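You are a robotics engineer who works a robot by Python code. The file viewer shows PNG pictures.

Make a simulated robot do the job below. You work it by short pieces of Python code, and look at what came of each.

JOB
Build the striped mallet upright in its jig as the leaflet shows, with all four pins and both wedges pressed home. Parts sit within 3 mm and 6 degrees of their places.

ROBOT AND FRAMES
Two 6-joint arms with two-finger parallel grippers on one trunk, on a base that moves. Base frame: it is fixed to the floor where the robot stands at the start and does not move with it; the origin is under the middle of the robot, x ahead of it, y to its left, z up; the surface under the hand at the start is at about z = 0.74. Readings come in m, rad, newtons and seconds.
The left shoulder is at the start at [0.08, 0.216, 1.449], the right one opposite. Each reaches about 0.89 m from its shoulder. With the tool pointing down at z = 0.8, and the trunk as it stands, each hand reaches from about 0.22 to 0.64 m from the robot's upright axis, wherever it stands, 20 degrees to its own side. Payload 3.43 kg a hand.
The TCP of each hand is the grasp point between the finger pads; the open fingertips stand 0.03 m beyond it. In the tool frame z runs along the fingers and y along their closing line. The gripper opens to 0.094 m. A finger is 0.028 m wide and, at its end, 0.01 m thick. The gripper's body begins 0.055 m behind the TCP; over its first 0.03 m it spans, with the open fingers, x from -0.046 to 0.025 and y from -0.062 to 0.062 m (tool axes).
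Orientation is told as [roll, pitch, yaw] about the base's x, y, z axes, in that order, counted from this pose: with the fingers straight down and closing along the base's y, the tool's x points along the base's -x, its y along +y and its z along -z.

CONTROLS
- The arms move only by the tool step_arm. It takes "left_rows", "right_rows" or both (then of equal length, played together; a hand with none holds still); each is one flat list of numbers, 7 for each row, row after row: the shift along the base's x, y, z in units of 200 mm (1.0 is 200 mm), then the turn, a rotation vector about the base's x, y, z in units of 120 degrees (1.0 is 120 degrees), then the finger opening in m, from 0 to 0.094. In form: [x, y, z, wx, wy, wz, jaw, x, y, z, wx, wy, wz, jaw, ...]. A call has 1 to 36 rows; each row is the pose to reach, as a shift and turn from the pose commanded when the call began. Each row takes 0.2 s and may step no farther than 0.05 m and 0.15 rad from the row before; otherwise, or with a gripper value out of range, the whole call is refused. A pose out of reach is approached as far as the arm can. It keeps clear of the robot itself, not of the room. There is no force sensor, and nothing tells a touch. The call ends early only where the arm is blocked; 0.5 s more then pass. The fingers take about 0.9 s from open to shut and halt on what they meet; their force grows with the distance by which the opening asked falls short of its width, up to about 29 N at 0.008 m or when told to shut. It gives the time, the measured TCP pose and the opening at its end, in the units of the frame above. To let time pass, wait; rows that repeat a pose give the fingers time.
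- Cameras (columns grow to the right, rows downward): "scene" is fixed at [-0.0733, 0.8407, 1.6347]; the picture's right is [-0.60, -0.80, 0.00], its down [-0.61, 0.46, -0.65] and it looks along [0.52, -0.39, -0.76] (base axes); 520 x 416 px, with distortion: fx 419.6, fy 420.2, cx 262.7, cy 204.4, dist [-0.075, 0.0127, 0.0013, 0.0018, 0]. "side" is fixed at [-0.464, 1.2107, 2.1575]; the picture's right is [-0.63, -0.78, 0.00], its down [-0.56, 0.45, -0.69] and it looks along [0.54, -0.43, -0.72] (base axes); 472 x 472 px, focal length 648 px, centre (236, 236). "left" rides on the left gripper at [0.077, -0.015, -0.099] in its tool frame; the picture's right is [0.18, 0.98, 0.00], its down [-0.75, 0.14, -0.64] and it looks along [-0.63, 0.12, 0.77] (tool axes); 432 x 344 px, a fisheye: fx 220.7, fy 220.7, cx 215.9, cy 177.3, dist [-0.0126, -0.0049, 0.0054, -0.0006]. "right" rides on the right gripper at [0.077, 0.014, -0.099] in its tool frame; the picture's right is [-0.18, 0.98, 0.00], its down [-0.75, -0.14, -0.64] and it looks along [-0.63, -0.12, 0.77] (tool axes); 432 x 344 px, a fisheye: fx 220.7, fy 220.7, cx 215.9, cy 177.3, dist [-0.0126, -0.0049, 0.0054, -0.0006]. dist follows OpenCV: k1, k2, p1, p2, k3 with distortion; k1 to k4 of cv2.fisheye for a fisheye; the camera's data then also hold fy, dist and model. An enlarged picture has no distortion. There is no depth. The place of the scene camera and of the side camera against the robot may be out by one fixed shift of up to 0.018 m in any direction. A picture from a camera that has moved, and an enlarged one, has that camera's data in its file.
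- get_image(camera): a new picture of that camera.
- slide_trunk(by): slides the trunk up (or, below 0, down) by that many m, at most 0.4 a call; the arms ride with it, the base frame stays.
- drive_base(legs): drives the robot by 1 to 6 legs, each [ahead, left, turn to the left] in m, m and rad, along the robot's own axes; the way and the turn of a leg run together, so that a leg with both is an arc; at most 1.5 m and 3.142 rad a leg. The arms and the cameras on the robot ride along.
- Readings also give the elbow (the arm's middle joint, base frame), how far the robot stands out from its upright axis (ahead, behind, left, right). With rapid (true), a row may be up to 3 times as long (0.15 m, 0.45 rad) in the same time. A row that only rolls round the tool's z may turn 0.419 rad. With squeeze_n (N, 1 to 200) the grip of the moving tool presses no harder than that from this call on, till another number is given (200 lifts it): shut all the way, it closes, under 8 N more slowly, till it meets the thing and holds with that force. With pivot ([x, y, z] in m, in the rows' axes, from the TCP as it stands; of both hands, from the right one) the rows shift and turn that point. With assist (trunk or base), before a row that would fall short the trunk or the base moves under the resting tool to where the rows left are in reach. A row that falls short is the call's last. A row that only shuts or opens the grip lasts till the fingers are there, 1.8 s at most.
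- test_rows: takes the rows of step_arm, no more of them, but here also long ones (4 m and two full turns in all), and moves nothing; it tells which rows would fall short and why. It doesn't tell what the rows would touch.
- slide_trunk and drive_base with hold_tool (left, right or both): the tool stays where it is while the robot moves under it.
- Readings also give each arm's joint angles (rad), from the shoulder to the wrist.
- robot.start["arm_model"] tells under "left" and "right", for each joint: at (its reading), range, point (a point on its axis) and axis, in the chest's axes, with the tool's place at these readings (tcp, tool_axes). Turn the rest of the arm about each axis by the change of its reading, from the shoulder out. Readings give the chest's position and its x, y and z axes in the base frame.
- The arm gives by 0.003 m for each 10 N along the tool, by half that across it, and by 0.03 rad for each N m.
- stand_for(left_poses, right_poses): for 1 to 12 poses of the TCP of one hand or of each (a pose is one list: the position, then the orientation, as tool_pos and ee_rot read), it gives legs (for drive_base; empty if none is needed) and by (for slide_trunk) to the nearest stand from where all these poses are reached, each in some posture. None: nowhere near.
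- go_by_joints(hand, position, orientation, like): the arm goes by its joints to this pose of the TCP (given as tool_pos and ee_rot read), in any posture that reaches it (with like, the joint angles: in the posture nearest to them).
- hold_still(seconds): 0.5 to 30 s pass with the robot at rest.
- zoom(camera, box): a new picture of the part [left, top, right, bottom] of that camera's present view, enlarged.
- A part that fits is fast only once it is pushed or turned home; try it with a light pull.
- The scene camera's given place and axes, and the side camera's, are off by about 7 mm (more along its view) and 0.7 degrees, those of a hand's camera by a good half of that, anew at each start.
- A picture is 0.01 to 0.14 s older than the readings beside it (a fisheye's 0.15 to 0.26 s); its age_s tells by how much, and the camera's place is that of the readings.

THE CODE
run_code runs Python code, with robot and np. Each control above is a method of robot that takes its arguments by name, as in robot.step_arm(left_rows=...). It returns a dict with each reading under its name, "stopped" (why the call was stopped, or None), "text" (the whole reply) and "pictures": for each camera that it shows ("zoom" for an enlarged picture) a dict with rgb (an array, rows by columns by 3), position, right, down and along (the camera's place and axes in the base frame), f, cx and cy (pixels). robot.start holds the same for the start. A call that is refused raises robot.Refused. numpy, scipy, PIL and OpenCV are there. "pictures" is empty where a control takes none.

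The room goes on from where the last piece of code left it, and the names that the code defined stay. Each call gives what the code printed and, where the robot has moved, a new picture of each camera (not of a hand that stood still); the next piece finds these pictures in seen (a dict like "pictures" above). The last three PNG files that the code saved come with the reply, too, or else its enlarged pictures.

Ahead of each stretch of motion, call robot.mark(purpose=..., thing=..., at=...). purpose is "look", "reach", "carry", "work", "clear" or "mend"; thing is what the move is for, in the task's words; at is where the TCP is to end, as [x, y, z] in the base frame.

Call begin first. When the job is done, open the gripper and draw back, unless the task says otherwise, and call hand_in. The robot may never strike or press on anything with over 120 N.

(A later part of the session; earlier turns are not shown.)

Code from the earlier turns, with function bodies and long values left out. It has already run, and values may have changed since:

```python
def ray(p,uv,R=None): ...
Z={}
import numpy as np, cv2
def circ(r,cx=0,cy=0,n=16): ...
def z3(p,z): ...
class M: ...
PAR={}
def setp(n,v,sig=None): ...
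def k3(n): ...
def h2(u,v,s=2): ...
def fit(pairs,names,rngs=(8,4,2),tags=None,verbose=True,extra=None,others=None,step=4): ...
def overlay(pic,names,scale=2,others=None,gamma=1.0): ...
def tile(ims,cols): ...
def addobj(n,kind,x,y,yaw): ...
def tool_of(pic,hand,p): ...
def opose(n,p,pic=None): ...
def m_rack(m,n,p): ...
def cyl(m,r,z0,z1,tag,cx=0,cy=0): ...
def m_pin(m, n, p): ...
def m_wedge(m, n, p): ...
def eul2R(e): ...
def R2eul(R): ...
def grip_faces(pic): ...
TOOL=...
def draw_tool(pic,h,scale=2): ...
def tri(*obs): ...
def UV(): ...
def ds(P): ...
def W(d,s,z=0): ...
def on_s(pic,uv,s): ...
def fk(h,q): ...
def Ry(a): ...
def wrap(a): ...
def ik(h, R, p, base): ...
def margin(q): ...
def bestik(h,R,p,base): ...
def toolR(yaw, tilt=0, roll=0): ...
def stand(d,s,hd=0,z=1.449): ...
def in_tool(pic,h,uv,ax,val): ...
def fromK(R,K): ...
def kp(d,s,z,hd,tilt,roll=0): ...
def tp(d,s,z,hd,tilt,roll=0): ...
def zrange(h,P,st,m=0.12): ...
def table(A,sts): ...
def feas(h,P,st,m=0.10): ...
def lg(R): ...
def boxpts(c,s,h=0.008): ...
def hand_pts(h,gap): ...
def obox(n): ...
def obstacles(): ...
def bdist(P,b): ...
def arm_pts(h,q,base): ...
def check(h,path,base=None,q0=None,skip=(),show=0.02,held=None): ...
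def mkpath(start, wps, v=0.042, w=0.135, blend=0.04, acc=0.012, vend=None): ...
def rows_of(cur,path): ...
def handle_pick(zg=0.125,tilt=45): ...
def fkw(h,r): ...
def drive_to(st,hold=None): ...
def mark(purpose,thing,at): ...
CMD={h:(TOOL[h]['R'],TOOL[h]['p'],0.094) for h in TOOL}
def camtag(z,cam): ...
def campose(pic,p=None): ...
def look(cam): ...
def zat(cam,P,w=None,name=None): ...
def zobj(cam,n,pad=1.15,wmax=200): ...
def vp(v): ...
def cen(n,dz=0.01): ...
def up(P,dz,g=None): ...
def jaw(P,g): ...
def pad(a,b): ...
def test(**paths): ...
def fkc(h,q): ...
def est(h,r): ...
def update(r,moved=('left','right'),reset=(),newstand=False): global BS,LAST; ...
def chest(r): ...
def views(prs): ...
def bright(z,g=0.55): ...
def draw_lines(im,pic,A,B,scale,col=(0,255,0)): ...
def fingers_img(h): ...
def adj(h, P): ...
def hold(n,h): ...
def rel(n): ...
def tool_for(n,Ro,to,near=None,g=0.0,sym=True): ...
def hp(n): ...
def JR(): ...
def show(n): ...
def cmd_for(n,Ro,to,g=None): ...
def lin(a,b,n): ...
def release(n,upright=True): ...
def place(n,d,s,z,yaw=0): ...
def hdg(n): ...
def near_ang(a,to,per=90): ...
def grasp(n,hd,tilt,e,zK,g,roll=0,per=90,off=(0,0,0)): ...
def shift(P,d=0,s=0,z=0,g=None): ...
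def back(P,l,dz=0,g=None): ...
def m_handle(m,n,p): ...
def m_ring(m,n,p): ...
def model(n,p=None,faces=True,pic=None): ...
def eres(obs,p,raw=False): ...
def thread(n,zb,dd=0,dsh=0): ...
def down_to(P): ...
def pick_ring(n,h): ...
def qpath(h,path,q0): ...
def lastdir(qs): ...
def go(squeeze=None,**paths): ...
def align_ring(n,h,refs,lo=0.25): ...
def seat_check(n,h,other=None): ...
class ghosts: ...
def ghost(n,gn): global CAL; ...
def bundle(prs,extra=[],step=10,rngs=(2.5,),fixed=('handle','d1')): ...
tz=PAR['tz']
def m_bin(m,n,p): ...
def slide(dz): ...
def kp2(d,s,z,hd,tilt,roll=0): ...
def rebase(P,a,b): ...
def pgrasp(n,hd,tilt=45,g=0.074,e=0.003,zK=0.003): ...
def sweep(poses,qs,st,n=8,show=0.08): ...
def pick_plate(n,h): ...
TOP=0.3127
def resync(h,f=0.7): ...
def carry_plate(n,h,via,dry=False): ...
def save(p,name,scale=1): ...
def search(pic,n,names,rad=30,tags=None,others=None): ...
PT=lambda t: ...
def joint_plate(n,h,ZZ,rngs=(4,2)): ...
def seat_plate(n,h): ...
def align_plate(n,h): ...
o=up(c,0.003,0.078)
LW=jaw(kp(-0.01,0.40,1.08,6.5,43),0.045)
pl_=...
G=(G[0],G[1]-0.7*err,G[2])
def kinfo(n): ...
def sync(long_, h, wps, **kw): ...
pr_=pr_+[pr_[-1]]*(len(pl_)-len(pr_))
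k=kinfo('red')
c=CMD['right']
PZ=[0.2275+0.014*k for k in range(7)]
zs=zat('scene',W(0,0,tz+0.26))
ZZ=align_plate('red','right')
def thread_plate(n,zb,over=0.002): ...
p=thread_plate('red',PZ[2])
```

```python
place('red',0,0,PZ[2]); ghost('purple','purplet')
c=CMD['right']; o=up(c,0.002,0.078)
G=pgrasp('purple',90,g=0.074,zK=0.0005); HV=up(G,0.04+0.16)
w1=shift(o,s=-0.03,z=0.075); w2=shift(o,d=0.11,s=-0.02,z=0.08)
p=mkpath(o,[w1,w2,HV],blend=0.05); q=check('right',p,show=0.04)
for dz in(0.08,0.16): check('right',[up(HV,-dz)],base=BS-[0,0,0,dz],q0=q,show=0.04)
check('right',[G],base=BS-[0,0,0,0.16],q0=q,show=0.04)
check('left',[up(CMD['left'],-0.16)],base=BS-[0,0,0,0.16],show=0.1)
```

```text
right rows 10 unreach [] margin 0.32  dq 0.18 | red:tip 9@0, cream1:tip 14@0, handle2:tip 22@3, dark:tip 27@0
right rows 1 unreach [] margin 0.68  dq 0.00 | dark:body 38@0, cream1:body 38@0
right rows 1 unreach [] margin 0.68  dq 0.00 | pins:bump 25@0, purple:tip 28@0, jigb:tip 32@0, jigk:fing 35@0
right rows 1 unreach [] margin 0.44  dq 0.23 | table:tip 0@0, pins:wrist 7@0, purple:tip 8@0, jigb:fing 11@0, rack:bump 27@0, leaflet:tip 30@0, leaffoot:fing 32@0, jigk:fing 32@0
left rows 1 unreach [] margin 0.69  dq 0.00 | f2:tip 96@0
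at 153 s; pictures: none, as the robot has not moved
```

```python
for k,v_ in dict(R=.008,r=.005,hh=.012,c=.001,L=.088).items(): setp('pn.'+k,v_)
for k,v_ in dict(t=.006,w=.028,hh=.022,L=.05,t0=.005,t1=.0025,bw=.019).items(): setp('wd.'+k,v_)
pic=Z['sc_rack1']
def on_d(pic,uv,d_):
    R,t=campose(pic); r_=ray(pic,uv,R); u,v=UV(); return t+r_*((W(d_,0)-t)@v)/(r_@v)
for uv in [(506,341),(601,250),(692,164),(780,80)]: print(ds(on_d(pic,h2(*uv),0.100))-[0,0,tz])
print(ds(on_d(pic,h2(912,44),0.100))-[0,0,tz],ds(on_d(pic,h2(843,117),0.100))-[0,0,tz])
for i,s_ in enumerate([-0.1395,-0.1795,-0.2195,-0.2595]):
    P=W(0.1,s_); addobj('p%d'%(i+1),'pin',P[0],P[1],0); setp('p%d.z'%(i+1),0.097)
for i,s_ in enumerate([-0.297,-0.331]):
    P=W(0.1,s_); addobj('w%d'%(i+1),'wedge',P[0],P[1],np.degrees(PAR['jig.yaw'])); setp('w%d.z'%(i+1),0.058)
PW=['p1','p2','p3','p4','w1','w2']
save(tile([overlay(Z[k],PW,2,others=PW+['rack'],gamma=0.7) for k in('sc_rack1','r_rack2')],2),'z1.png')
```

```text
[ 0.1    -0.1395  0.0956]
[ 0.1    -0.1796  0.0959]
[ 0.1    -0.2195  0.0959]
[ 0.1    -0.2592  0.0961]
[ 0.1    -0.3278  0.0632] [ 0.1    -0.2945  0.0608]
at 153 s; pictures: z1.png
```

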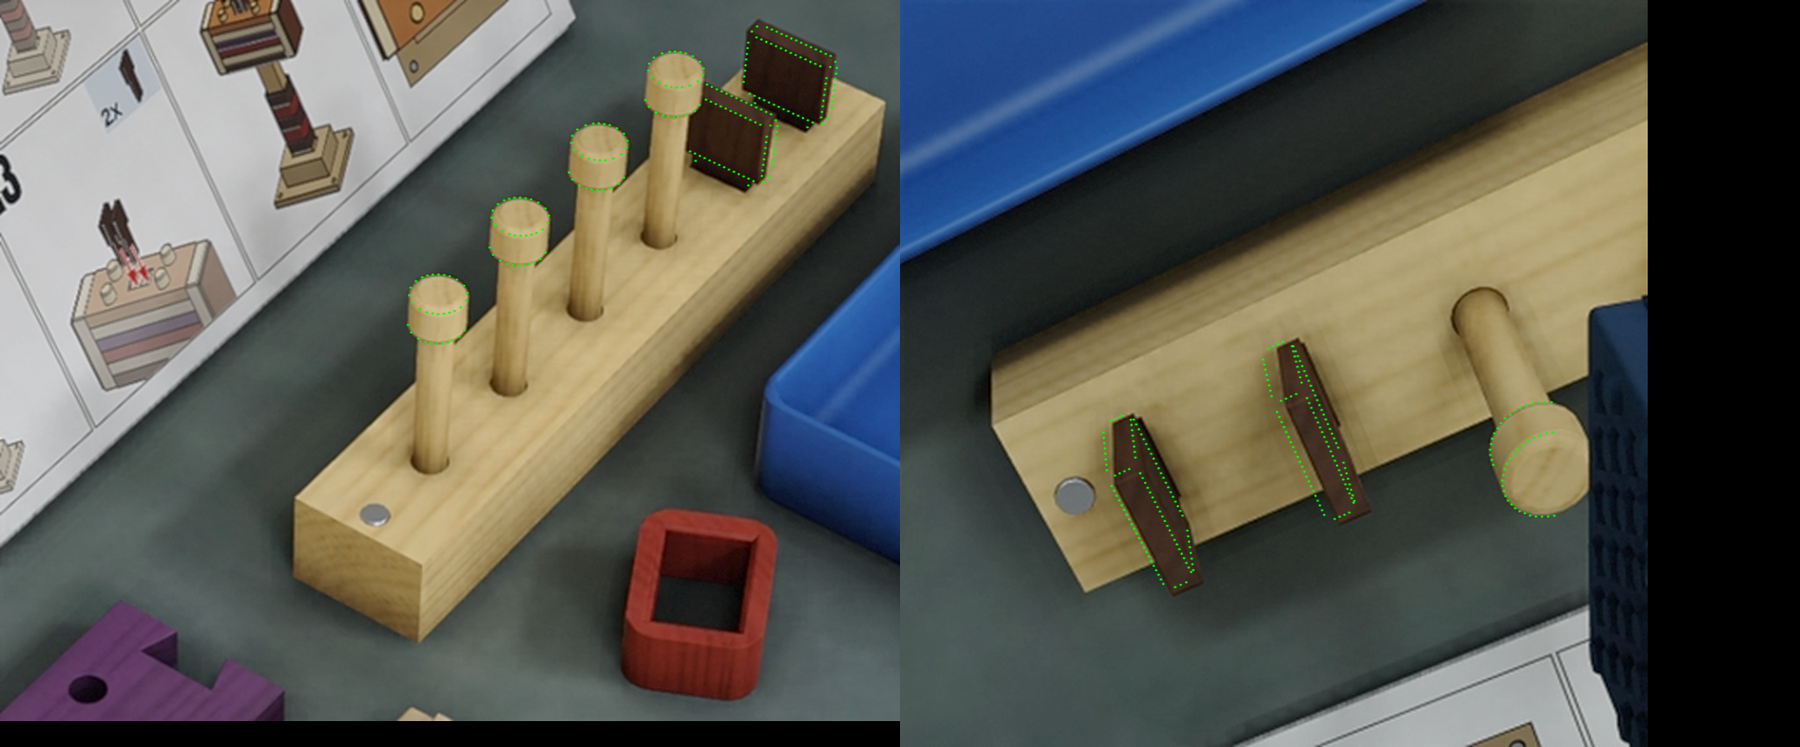

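```python
def cyl(m,r,z0,z1,tag,cx=0,cy=0):
    c=circ(r,cx,cy,24); m.loop(z3(c,z1),tag+'top'); m.loop(z3(c,z0),tag+'bot'); m.cyl.append((cx,cy,r,z0,z1,tag))
    f=circ(r*0.955,cx,cy,12); a,b=z3(f,z1-1e-4),z3(f,z0+1e-4); m.wall(a,b); m.face(a); m.face(b)
for n_ in('w1','w2'): P=W(0.1,{'w1':-0.2945,'w2':-0.3295}[n_]); setp(n_+'.x',P[0]);setp(n_+'.y',P[1]);setp(n_+'.z',0.06)
pics=[Z[k] for k in('sc_rack1','sd_rack2','r_rack2','r_rack1')]
for n_ in PW:
    for k in('.rx','.ry'): setp(n_+k,0,0.01)
nm=[n_+k for n_ in PW for k in('.x','.y','.z','.rx','.ry')]+['w1.yaw','w2.yaw']
fit([(x,n_) for x in pics for n_ in PW],nm+['pn.R','pn.r','pn.hh','wd.t','wd.w','wd.hh'],rngs=(5,3,2),others=PW+['rack'],verbose=False)
for n_ in PW: show(n_)
print({k:round(PAR[k]*1000,2) for k in PAR if k[:3] in('pn.','wd.')})
save(tile([overlay(Z[k],PW,2,others=PW+['rack'],gamma=0.7) for k in('sc_rack1','r_rack2')],2),'z1.png')
check('right',[G],base=BS-[0,0,0,0.16],q0=q,show=0.04)
```

```text
p1 d,s,z(mm over table) [ 100.   -139.75   96.05] rot about u,-v,z (deg) [-0.12  0.2  73.99]
p2 d,s,z(mm over table) [ 100.05 -179.74   96.04] rot about u,-v,z (deg) [-0.01  0.22 73.99]
p3 d,s,z(mm over table) [  99.74 -219.22   96.49] rot about u,-v,z (deg) [ 0.01  0.62 73.99]
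p4 d,s,z(mm over table) [  99.97 -259.58   96.08] rot about u,-v,z (deg) [-0.04  0.37 73.99]
w1 d,s,z(mm over table) [ 100.24 -294.52   60.74] rot about u,-v,z (deg) [ 0.34  1.24 -0.53]
w2 d,s,z(mm over table) [ 100.21 -329.73   60.53] rot about u,-v,z (deg) [ 0.48 -0.14 -0.83]
{'pn.R': np.float64(8.08), 'pn.r': np.float64(4.99), 'pn.hh': np.float64(10.51), 'pn.c': 1.0, 'pn.L': 88.0, 'wd.t': np.float64(6.56), 'wd.w': np.float64(27.83), 'wd.hh': np.float64(23.91), 'wd.L': 50.0, 'wd.t0': 5.0, 'wd.t1': 2.5, 'wd.bw': 19.0}
right rows 1 unreach [] margin 0.44  dq 0.23 | table:tip 0@0, purple:tip 8@0, jigb:fing 11@0, p1:wrist 15@0, rack:bump 27@0, leaflet:tip 30@0, leaffoot:fing 32@0, p2:arm 32@0, jigk:fing 32@0
at 153 s; pictures: z1.png
```

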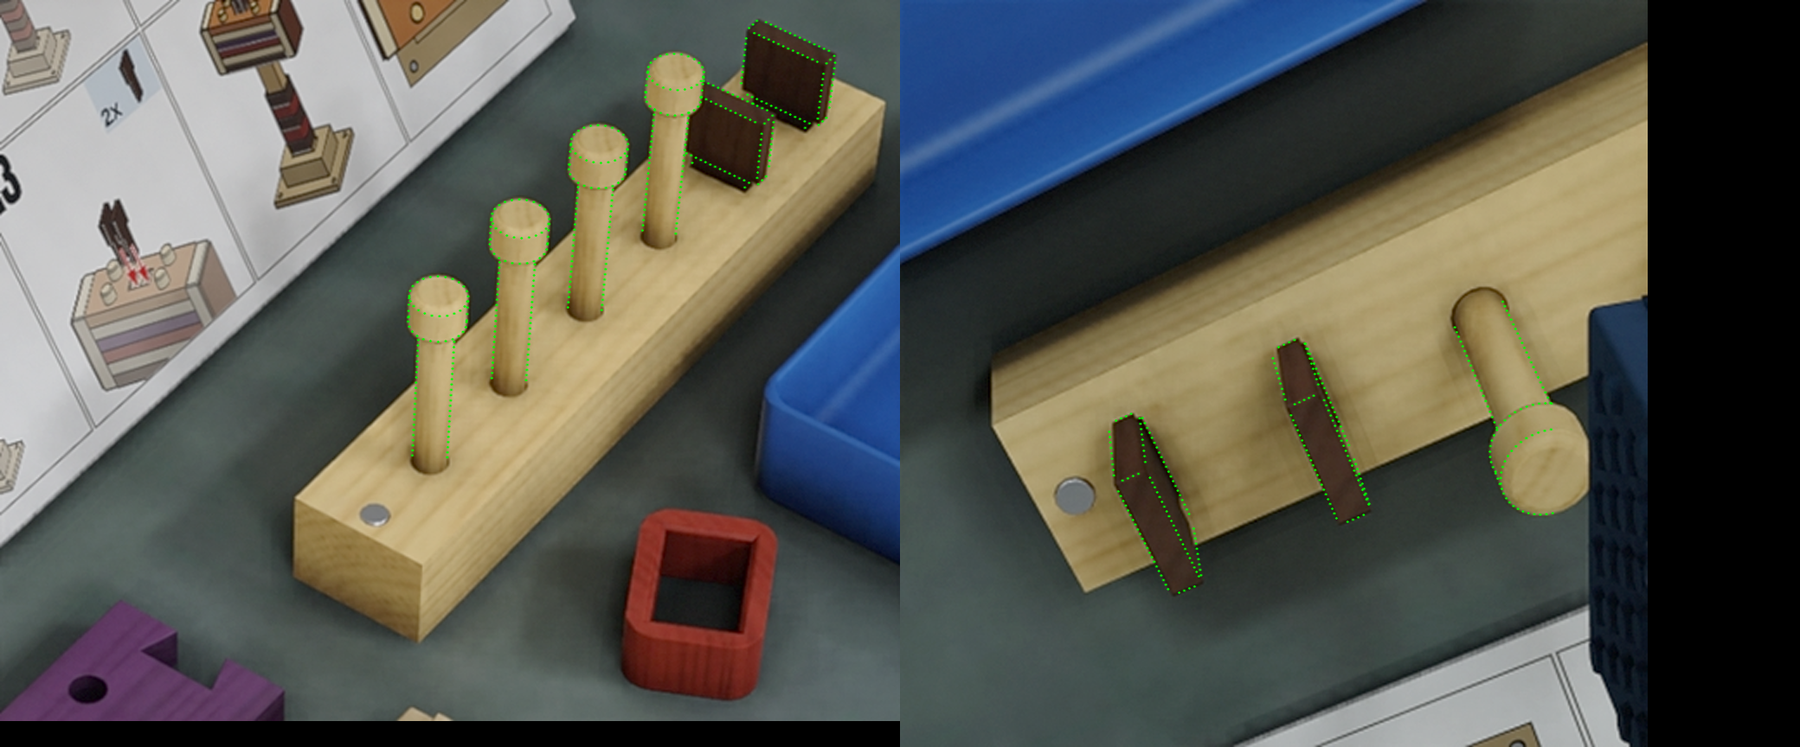

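```python
G=pgrasp('purple',90,tilt=43,g=0.074,zK=0.0005); HV=up(G,0.04+0.16)
p=mkpath(o,[w1,w2,HV],blend=0.05)
mark('clear','red plate',w1[1]); r=go(right=[o])
mark('reach','purple plate',G[1]); r=go(right=p); r=slide(-0.16)
def final_grasp(n,h,G,refs=()):
    v=TOOL[h]['view']; rf=[(zobj(h,n,1.05),n)]+[(zobj(h,x),x) for x in refs]; fit(rf,vp(v),rngs=(14,8,4,2))
    err=tool_of({'tool':TOOL},h,PAR)[1]-CMD[h][1]; print('err',np.round(err*1000,1))
    G=(G[0],G[1]-err,G[2]); p=mkpath(CMD[h],[G],vend=(0.008,0.007)); check(h,p,show=0.02); return G,p,rf
G,p,rf=final_grasp('purple','right',G)
r=go(right=p+[jaw(G,0)])
z,z2=pick_plate('purple','right'); k=kinfo('purple')
zs=zat('scene',W(0,0,tz+0.26)); save(tile([overlay(z,['purple'],1,gamma=0.7),overlay(zs,['dark','cream1','red','handle'],1,gamma=0.7)],2),'z1.png',1.4)
```

```text
right est-cmd [-0.  -1.5  1.1] [-0.2 -0.  -5.5] read-fk [ 0.2  0.8 -0.1] gap 0.0780
t 153.8 stopped None base [-0.521 -0.121] hd 21.6 trunk 1.4990
  qerr [ 3. -4.  9. -1. -2.  5.] dir [ 0.   0.1  1.  -0.1 -1.   1. ]
right est-cmd [-1.2 -2.   0.7] [-0.1 -3.9  0.7] read-fk [ 1.2 -0.3 -1.1] gap 0.0739
t 156.3 stopped None base [-0.521 -0.121] hd 21.6 trunk 1.4990
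  qerr [  1. -12.  23.  -3.  -6.   4.] dir [-1.  1. -1.  1.  1. -1.]
left est-cmd [ 0.4 -0.1  1.7] [0.6 1.6 0.7] read-fk [ 0.3 -0.4  0.3] gap 0.0451
right est-cmd [-1.4 -1.8  1.2] [ 0.3 -3.6  0.6] read-fk [0.7 0.2 0.8] gap 0.0739
t 158.8 stopped None base [-0.521 -0.121] hd 21.6 trunk 1.3390
right58.t0=-0.20(0.07) right58.t1=-1.09(0.07) right58.t2=0.38(0.11) right58.r0=-0.06(0.92) right58.r1=-0.00(0.96) right58.r2=-0.99(0.49)
right/purple 318/330 med 0.24
err [-1.6 -2.9  1.6]
right rows 4 unreach [] margin 0.43  dq 0.10 | table:tip -1@3, purple:tip 6@3, jigb:fing 12@3
right est-cmd [-2.9 -1.5  0.1] [-2.1  0.4  2.6] read-fk [0.9 0.4 0.3] gap 0.0571
t 161.0 stopped None base [-0.521 -0.121] hd 21.6 trunk 1.3390
  qerr [ -1. -15.  27.  -6. -11.  10.] dir [-0.8  1.  -1.   1.   1.  -1. ]
purple.ht0=0.22(0.04) purple.ht1=0.60(0.03) purple.ht2=0.85(0.11) purple.hr0=4.50(1.38) purple.hr1=21.74(1.71) purple.hr2=5.31(0.53)
right/purple 244/252 med 0.35; right/purple 270/277 med 0.43
purple d,s,z(mm over table) [118.82  12.92   0.85] rot about u,-v,z (deg) [0.26 1.25 0.26]
K in plate frame [-1.5  0.3 -1.9]
at 161 s; pictures: scene, right, left, side, z1.png
```

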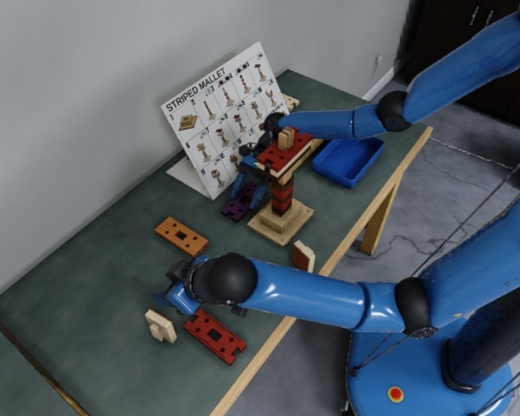

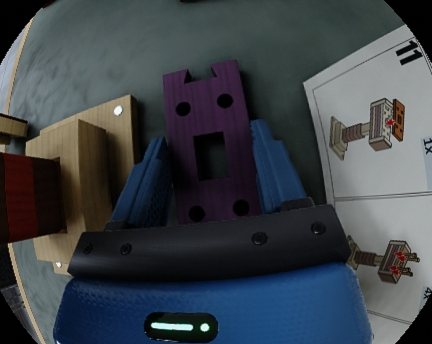

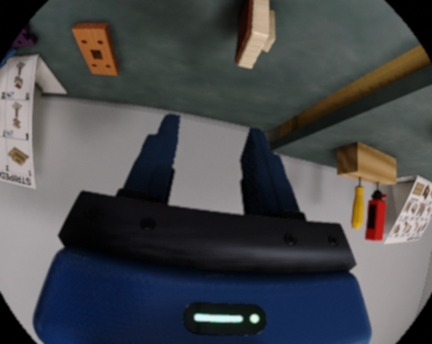

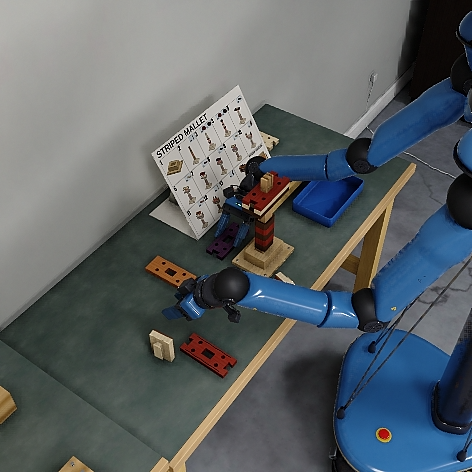

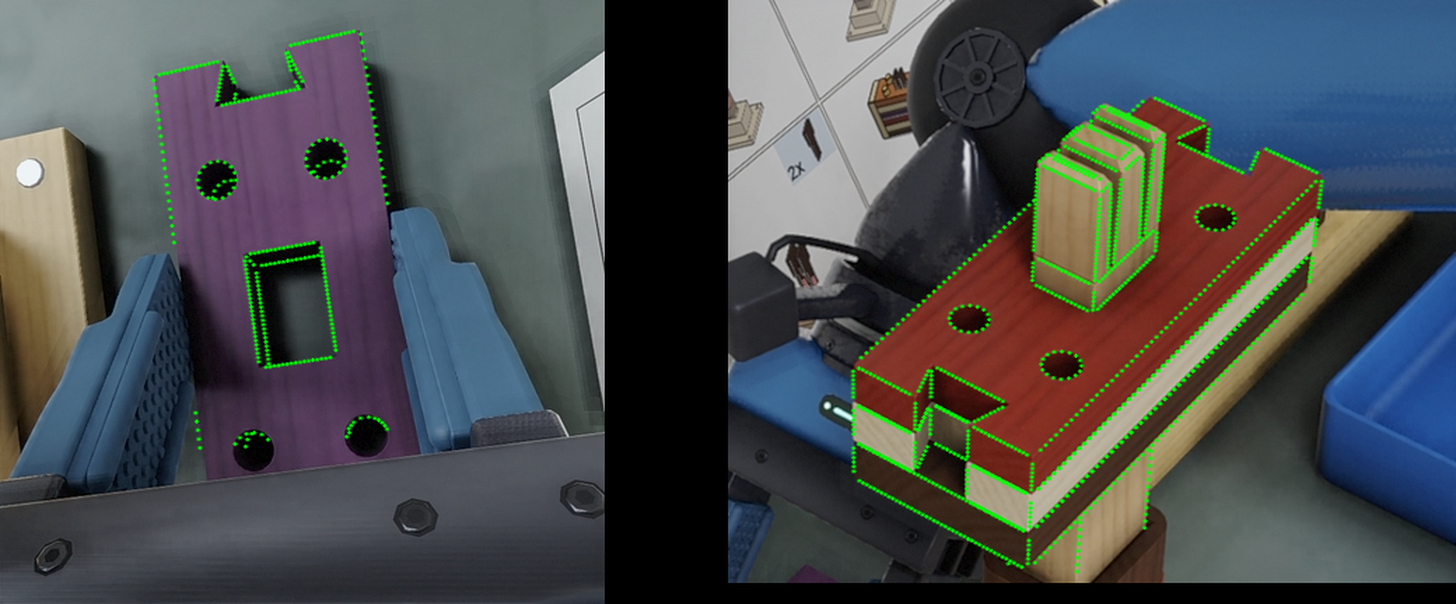

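```python
PAR['purple.hr1']=0.003; PAR['purple.hr0']=0.001
mark('carry','purple plate',W(0,0,tz+0.29)); r=slide(0.12); resync('right',0.6); c=CMD['right']
carry_plate('purple','right',[shift(c,s=-0.02,z=0.215),shift(c,d=-0.07,s=-0.045,z=0.222)])
assert TOOL['right']['gap']>0.05
ZZ=align_plate('purple','right'); joint_plate('purple','right',ZZ)
```

```text
left est-cmd [-0.8 -0.5  0.3] [ 0.2  3.1 -0.1] read-fk [-0.7 -0.7 -1.7] gap 0.0451
right est-cmd [-1.6 -1.6  0.8] [-0.9 -0.6  0.6] read-fk [ 0.1  0.7 -1.7] gap 0.0571
t 163.1 stopped None base [-0.521 -0.121] hd 21.6 trunk 1.4590
right rows 12 unreach [] margin 0.18  dq 0.17 | handle2:tip 8@11, handle2:held 9@11
right est-cmd [-1.1 -0.4  0.6] [-3.6 -3.4  1.1] read-fk [ 1.2 -1.5 -1.6] gap 0.0571
t 166.1 stopped None base [-0.521 -0.121] hd 21.6 trunk 1.4590
  qerr [-4. -1.  7. -5. -4.  3.] dir [-1.  1. -1. -1.  1.  1.]
purple d,s,z(mm over table) [ -1.24   0.43 321.07] rot about u,-v,z (deg) [ 0.2   0.11 -0.06]
(array([ 5, -2]), 1.87)
purple d,s,z(mm over table) [ -2.02   0.29 321.07] rot about u,-v,z (deg) [ 0.2   0.11 -0.06]
[0.42, 0.18, 0.61, 0.45, 1.01] [-0.8 -0.4 -0. ]
purple d,s,z(mm over table) [ -2.2    0.27 320.82] rot about u,-v,z (deg) [-0.69 -0.1  -0.15]
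at 166 s; pictures: scene, right, left, side, z1.png
```

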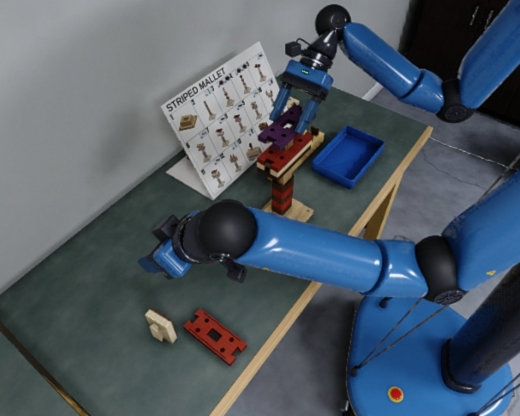

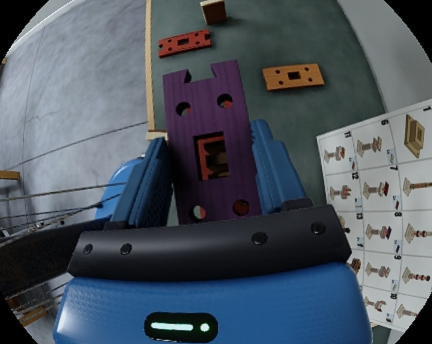

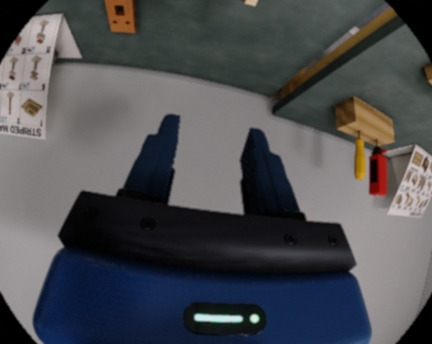

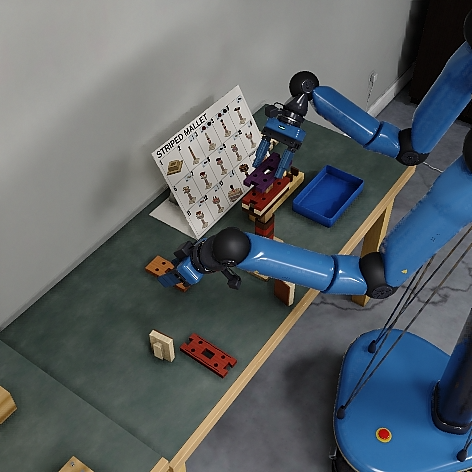

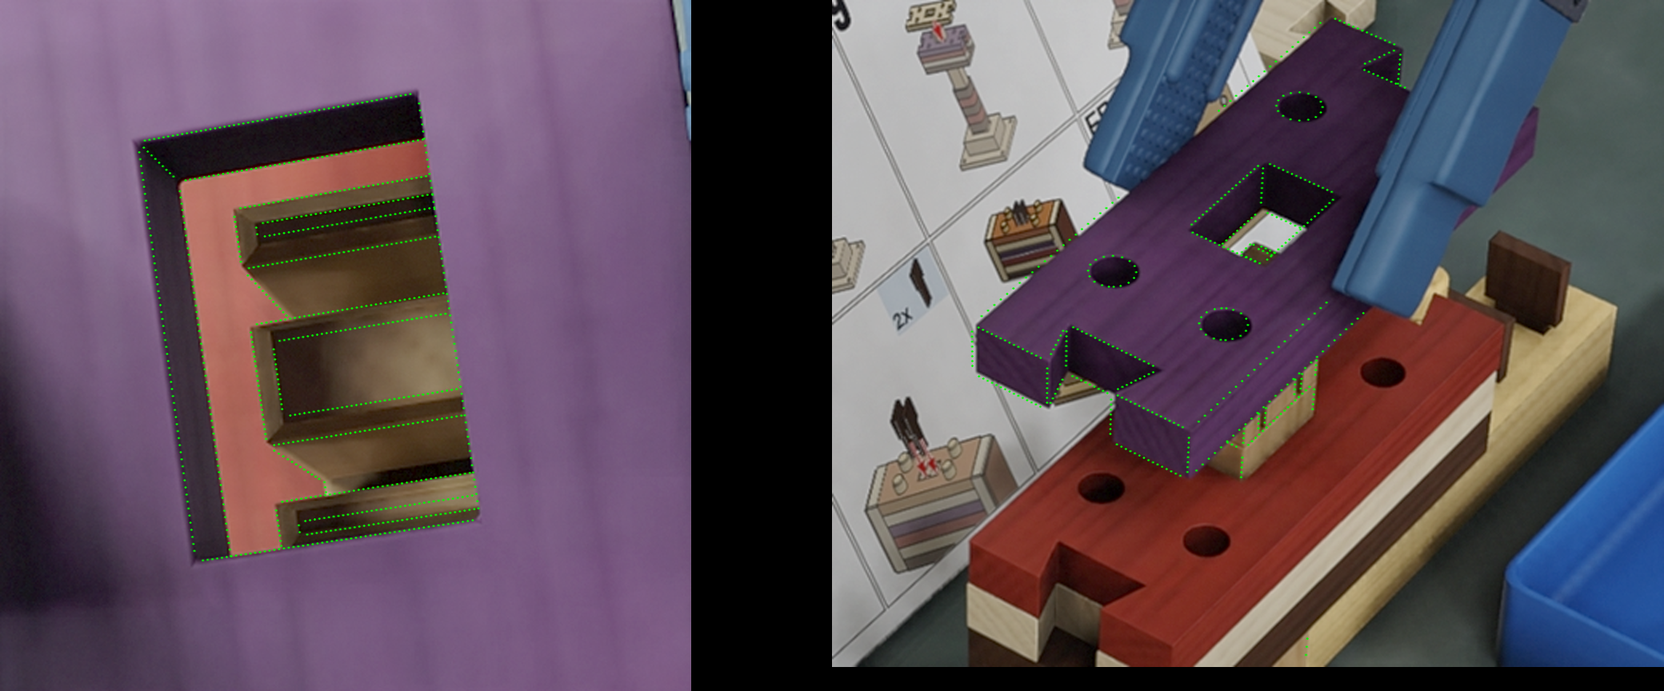

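```python
PAR['purple.hr0']*=0.4; show('purple')
p=thread_plate('purple',PZ[3]); check('right',p,show=-1)
r=go(right=p); ZS_=seat_plate('purple','right')
```

```text
purple d,s,z(mm over table) [ -2.2    0.27 320.82] rot about u,-v,z (deg) [-0.39 -0.1  -0.15]
right rows 11 unreach [] margin 0.26  dq 0.02 | 
right est-cmd [-1.1 -0.3  2.8] [ 0.1 -5.3 -0.8] read-fk [ 0.2  0.2 -0.6] gap 0.0571
t 168.5 stopped None base [-0.521 -0.121] hd 21.6 trunk 1.4590
  qerr [-2. -2. 13. -3. -4.  5.] dir [ 0.8 -1.  -1.  -1.   1.  -1. ]
purple d,s,z(mm over table) [  1.07   0.59 269.06] rot about u,-v,z (deg) [ 0.    0.02 -0.1 ]
at 169 s; pictures: scene, right, side, z1.png
```

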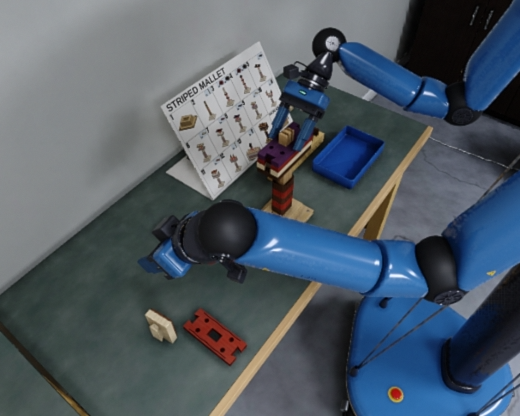

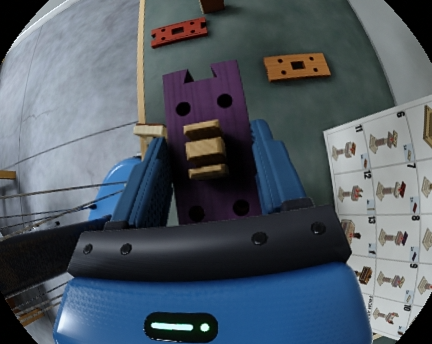

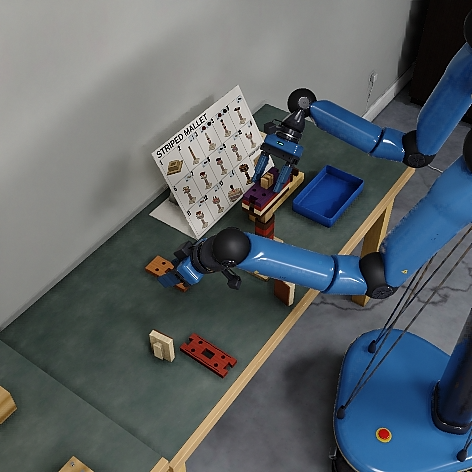

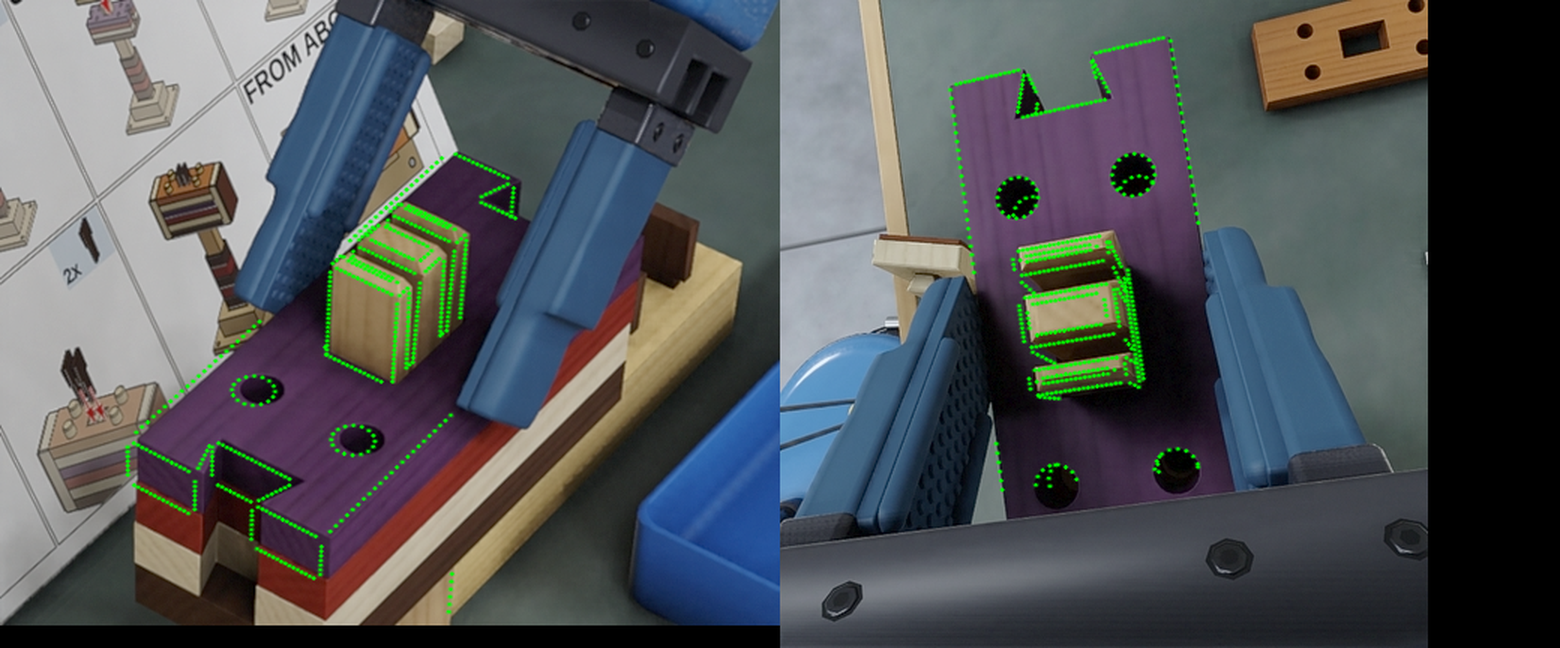

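```python
place('purple',0,0,PZ[3]); ghost('cream2','cream2t')
c=CMD['right']; o=up(c,0.002,0.078)
G=pgrasp('cream2',0,tilt=43,g=0.074,zK=0.0005); DZ=0.18; HV=up(G,0.04+DZ)
w1=shift(o,s=-0.045,z=0.05); w2=(toolR(70,43,180),W(0.03,-0.2,1.09),0.074); w3=(toolR(15,43,180),W(0.22,-0.44,1.03),0.074)
p=mkpath(o,[w1,w2,w3,HV],blend=0.06); q=check('right',p,show=0.04); print(q)
for dz in(0.09,DZ): check('right',[up(HV,-dz)],base=BS-[0,0,0,dz],q0=q,show=0.04)
print(check('right',[G],base=BS-[0,0,0,DZ],q0=q,show=0.04))
check('left',[up(CMD['left'],-DZ)],base=BS-[0,0,0,DZ],show=0.1)
```

```text
right rows 18 unreach [] margin 0.18  dq 0.17 | purple:tip 8@0, red:tip 11@0, cream1:tip 23@0, handle2:fing 27@0, dark:tip 36@0, leaflet:tip 37@16
[ 0.66    0.6339  0.      0.9086  0.2616 -0.8296  2.7528]
right rows 1 unreach [] margin 0.25  dq 0.00 | leaflet:fing 33@0
right rows 1 unreach [] margin 0.25  dq 0.00 | cream2:tip 28@0, leaflet:body 33@0
right rows 1 unreach [] margin 0.32  dq 0.21 | table:tip 0@0, cream2:tip 8@0, leaflet:body 33@0, leaffoot:fing 38@0
[ 0.66    0.6785  0.      0.6996  0.3115 -0.6718  2.6848]
left rows 1 unreach [] margin 0.69  dq 0.00 | f2:tip 36@0
at 169 s; pictures: none, as the robot has not moved
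```

```python
mark('clear','purple plate',w1[1]); r=go(right=[o])
mark('reach','second cream plate',G[1]); r=go(right=p); r=slide(-DZ)
G,p,rf=final_grasp('cream2','right',G)
save(tile([overlay(rf[0][0],['cream2'],1),rf[0][0]['rgb']],2),'z1.png',1.4)
```

```text
right est-cmd [-1.5 -0.8  0.8] [ 1.  -6.5 -0.8] read-fk [ 0.5 -0.3 -2.5] gap 0.0781
t 169.5 stopped None base [-0.521 -0.121] hd 21.6 trunk 1.4590
  qerr [-2. -6. 13. -4.  0.  2.] dir [-0.   0.4  1.   0.1 -1.   1. ]
right est-cmd [-2.4 -1.4  2. ] [-3.7  2.6 -3. ] read-fk [ 0.1  0.4 -1.5] gap 0.0742
t 173.6 stopped None base [-0.521 -0.121] hd 21.6 trunk 1.4590
  qerr [  1. -11.  28. -11. -18.  10.] dir [-1.  1. -1. -1.  1.  1.]
left est-cmd [-0.2 -0.9  0.5] [-0.7  2.5  0.3] read-fk [ 0.  -0.5 -1. ] gap 0.0451
right est-cmd [-1.5 -0.8  2.3] [-4.1  1.8 -3. ] read-fk [ 0.8  0.4 -1.3] gap 0.0742
t 176.4 stopped None base [-0.521 -0.121] hd 21.6 trunk 1.2790
right65.t0=-0.55(0.07) right65.t1=-0.66(0.07) right65.t2=0.54(0.10) right65.r0=-0.58(0.95) right65.r1=0.48(0.90) right65.r2=-0.57(0.46)
right/cream2 330/331 med 0.13
err [-2.1 -1.5  2.8]
right rows 4 unreach [] margin 0.26  dq 0.10 | table:tip -2@3, cream2:tip 7@3
at 176 s; pictures: scene, right, left, side, z1.png
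```

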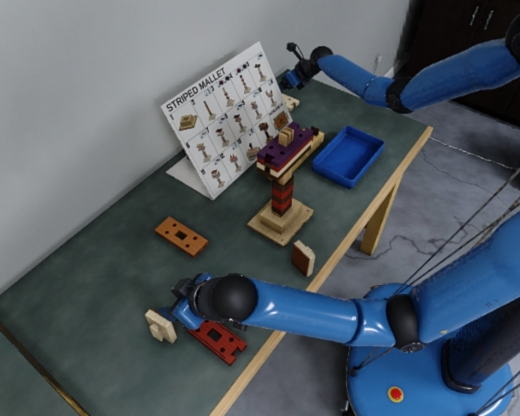

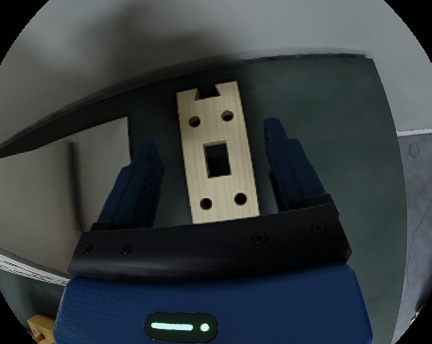

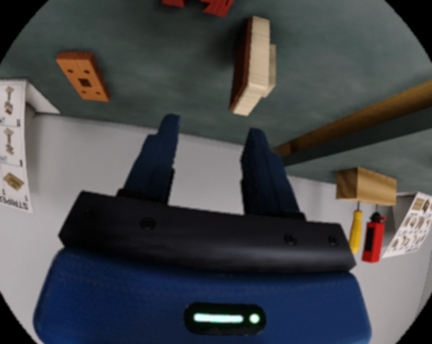

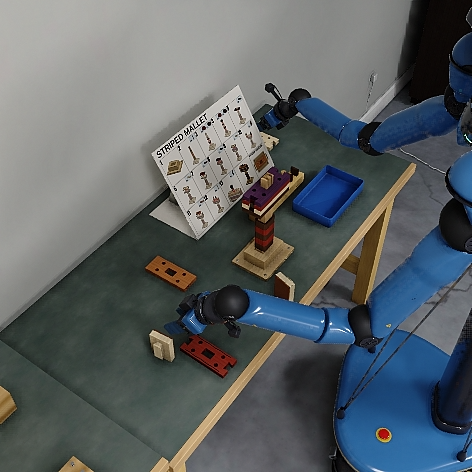

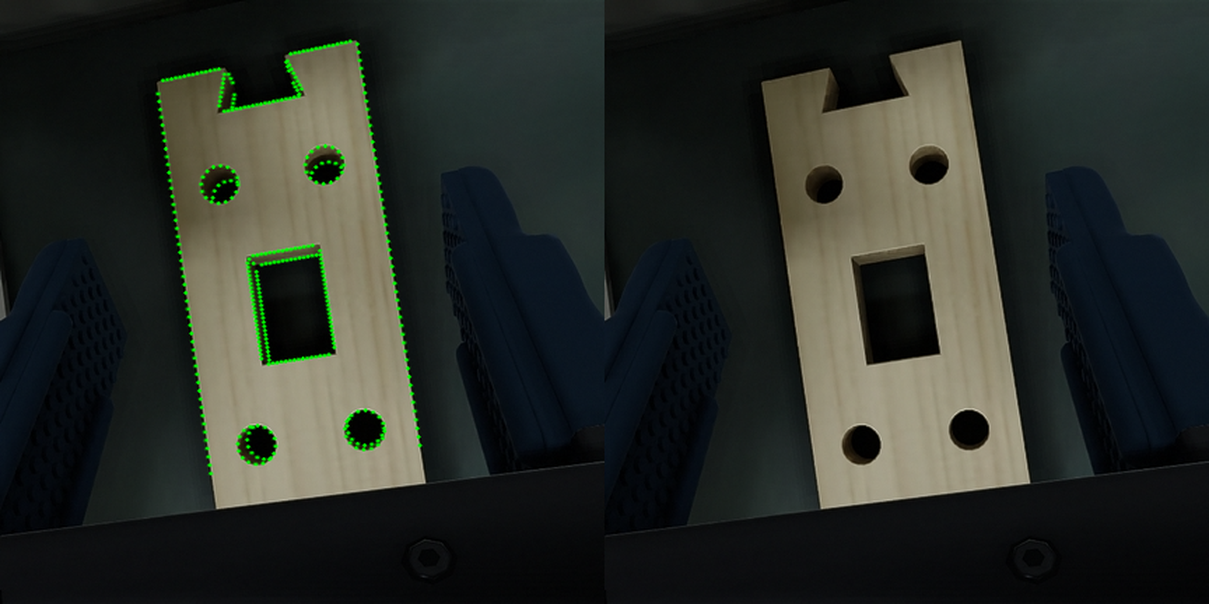

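```python
ZF=[(zobj('left','f2'),'f2'),(zobj('left','orange'),'orange')]
G=up(G,0.0007); p=mkpath(CMD['right'],[G],vend=(0.008,0.007))
r=go(right=p+[jaw(G,0)])
z,z2=pick_plate('cream2','right'); k=kinfo('cream2')
assert 0.054<TOOL['right']['gap']<0.060 and k[2]<0.003
PAR['cream2.hr1']*=0.2; PAR['cream2.hr0']*=0.2
mark('carry','second cream plate',W(0,0,tz+0.30)); r=slide(0.17); resync('right',0.6); c=CMD['right']
carry_plate('cream2','right',[(toolR(5,43,180),c[1]+W(-0.13,0,0.12)-W(0,0,0),0),(toolR(65,43,180),W(0.03,-0.21,1.10),0)])
assert TOOL['right']['gap']>0.05
ZZ=align_plate('cream2','right'); joint_plate('cream2','right',ZZ)
```

```text
right est-cmd [-1.7 -2.1  3.1] [-3.7  2.5 -2.8] read-fk [-1.3  1.2 -0.4] gap 0.0571
t 178.7 stopped None base [-0.521 -0.121] hd 21.6 trunk 1.2790
  qerr [  3. -14.  38. -15. -24.  15.] dir [-0.7  1.  -1.   1.   1.  -1. ]
cream2.ht0=1.17(0.03) cream2.ht1=-0.95(0.02) cream2.ht2=1.09(0.08) cream2.hr0=7.52(1.13) cream2.hr1=-2.79(1.34) cream2.hr2=-1.49(0.44)
right/cream2 263/264 med 0.19; right/cream2 283/283 med 0.33
cream2 d,s,z(mm over table) [ 324.62 -450.15    1.09] rot about u,-v,z (deg) [-0.46 -0.21 89.9 ]
K in plate frame [-4.1  0.1  0.4]
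left est-cmd [ 0.3 -0.4 -1.2] [-0.4  2.8  0.4] read-fk [ 1.  -0.6 -1.6] gap 0.0451
right est-cmd [-2.5 -2.3  1.4] [-3.7  4.  -2.8] read-fk [0.9 0.5 0.1] gap 0.0571
t 181.4 stopped None base [-0.521 -0.121] hd 21.6 trunk 1.4490
right rows 20 unreach [] margin 0.15 (15, array([ 0.25,  0.13,  0.  ,  2.08,  0.75, -1.86,  2.21])) dq 0.23 | handle2:held 10@19, handle2:tip 10@19
right est-cmd [-1.1  0.3  1.6] [-0.6  1.2 -2.2] read-fk [-0.3 -0.  -1.1] gap 0.0571
t 185.7 stopped None base [-0.521 -0.121] hd 21.6 trunk 1.4490
  qerr [-2.  1.  6. -1. -3.  8.] dir [-1.  1. -1. -1.  1.  1.]
cream2 d,s,z(mm over table) [ -0.9    0.7  323.57] rot about u,-v,z (deg) [ 0.24  0.04 -0.09]
(array([  6, -27]), 1.8)
cream2 d,s,z(mm over table) [ -2.28  -2.83 323.57] rot about u,-v,z (deg) [ 0.24  0.04 -0.09]
[0.3, 0.26, 0.45, 0.51, 0.71] [-0.3 -3.8  0.1]
cream2 d,s,z(mm over table) [ -2.22  -2.84 323.74] rot about u,-v,z (deg) [ 0.19  0.06 -0.12]
at 186 s; pictures: scene, right, left, side, z1.png
```

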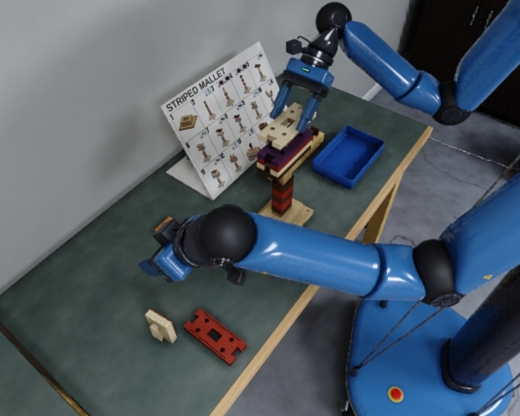

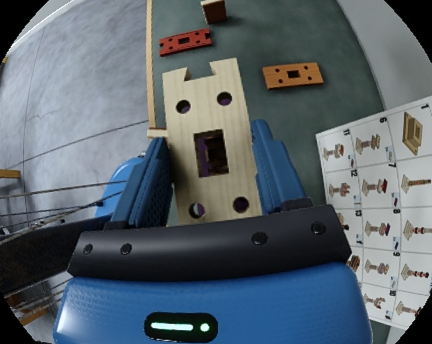

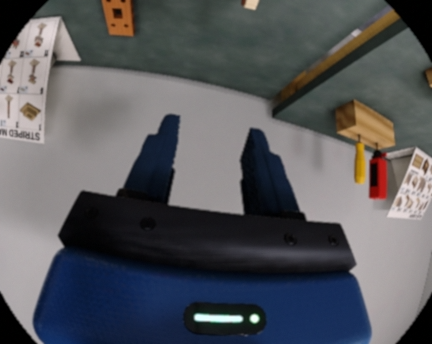

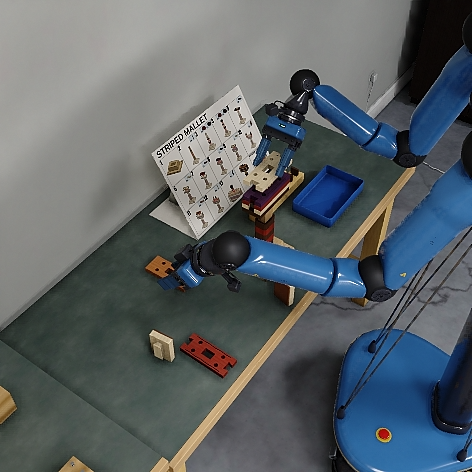

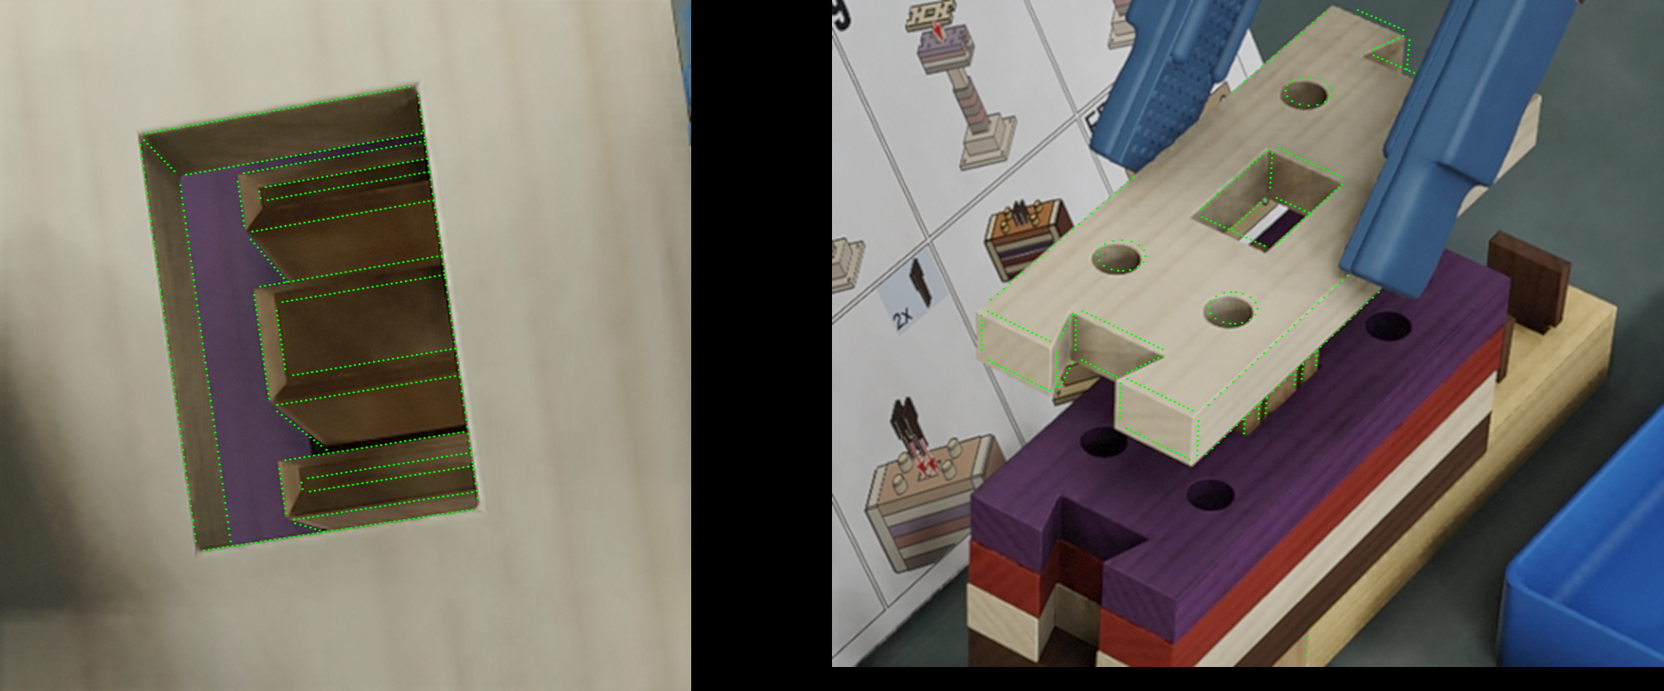

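```python
v=TOOL['right']['view']; z,z2,zs,zd=ZZ; PAR[v+'.t2']=-0.001
print(search(zs,'cream2',k3(v+'.t')[:2],10)); fit([(zs,'cream2'),(zd,'cream2')],k3(v+'.t')[:2],rngs=(3,2)); show('cream2')
print([ (c_,robot.get_image(camera=c_)['pictures'][c_]['age_s']) for c_ in('scene','right')])
```

```text
(array([-3,  1]), 2.07)
right68.t0=0.21(0.02) right68.t1=-2.74(0.02)
scene/cream2 339/339 med 0.28; side/cream2 302/302 med 0.22
cream2 d,s,z(mm over table) [ -1.44  -2.   322.59] rot about u,-v,z (deg) [ 0.19  0.06 -0.12]
[('scene', 0.128), ('right', 0.224)]
at 186 s; pictures: none, as the robot has not moved
```

```python
def nudge(v,d=0,s=0,z=0):
    u,v_=UV(); x=d*v_+s*u+[0,0,z]
    for i in range(3): PAR[v+'.t%d'%i]+=x[i]
nudge(v,-0.0002,0.0006); show('cream2')
p=thread_plate('cream2',PZ[4]); check('right',p,show=-1)
r=go(right=p); ZS_=seat_plate('cream2','right')
```

```text
cream2 d,s,z(mm over table) [ -1.64  -1.4  322.59] rot about u,-v,z (deg) [ 0.19  0.06 -0.12]
right rows 10 unreach [] margin 0.24  dq 0.02 | 
right est-cmd [ 0.3 -0.7  2.8] [-3.   0.1 -5. ] read-fk [-0.9  0.6  0.6] gap 0.0571
t 187.9 stopped None base [-0.521 -0.121] hd 21.6 trunk 1.4490
  qerr [ 1.  2.  8. -3. -7. 10.] dir [-0.4 -1.  -1.  -1.   1.  -1. ]
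cream2 d,s,z(mm over table) [  1.73   0.77 282.94] rot about u,-v,z (deg) [-0.07  0.06 -0.15]
at 188 s; pictures: scene, right, side, z1.png
```

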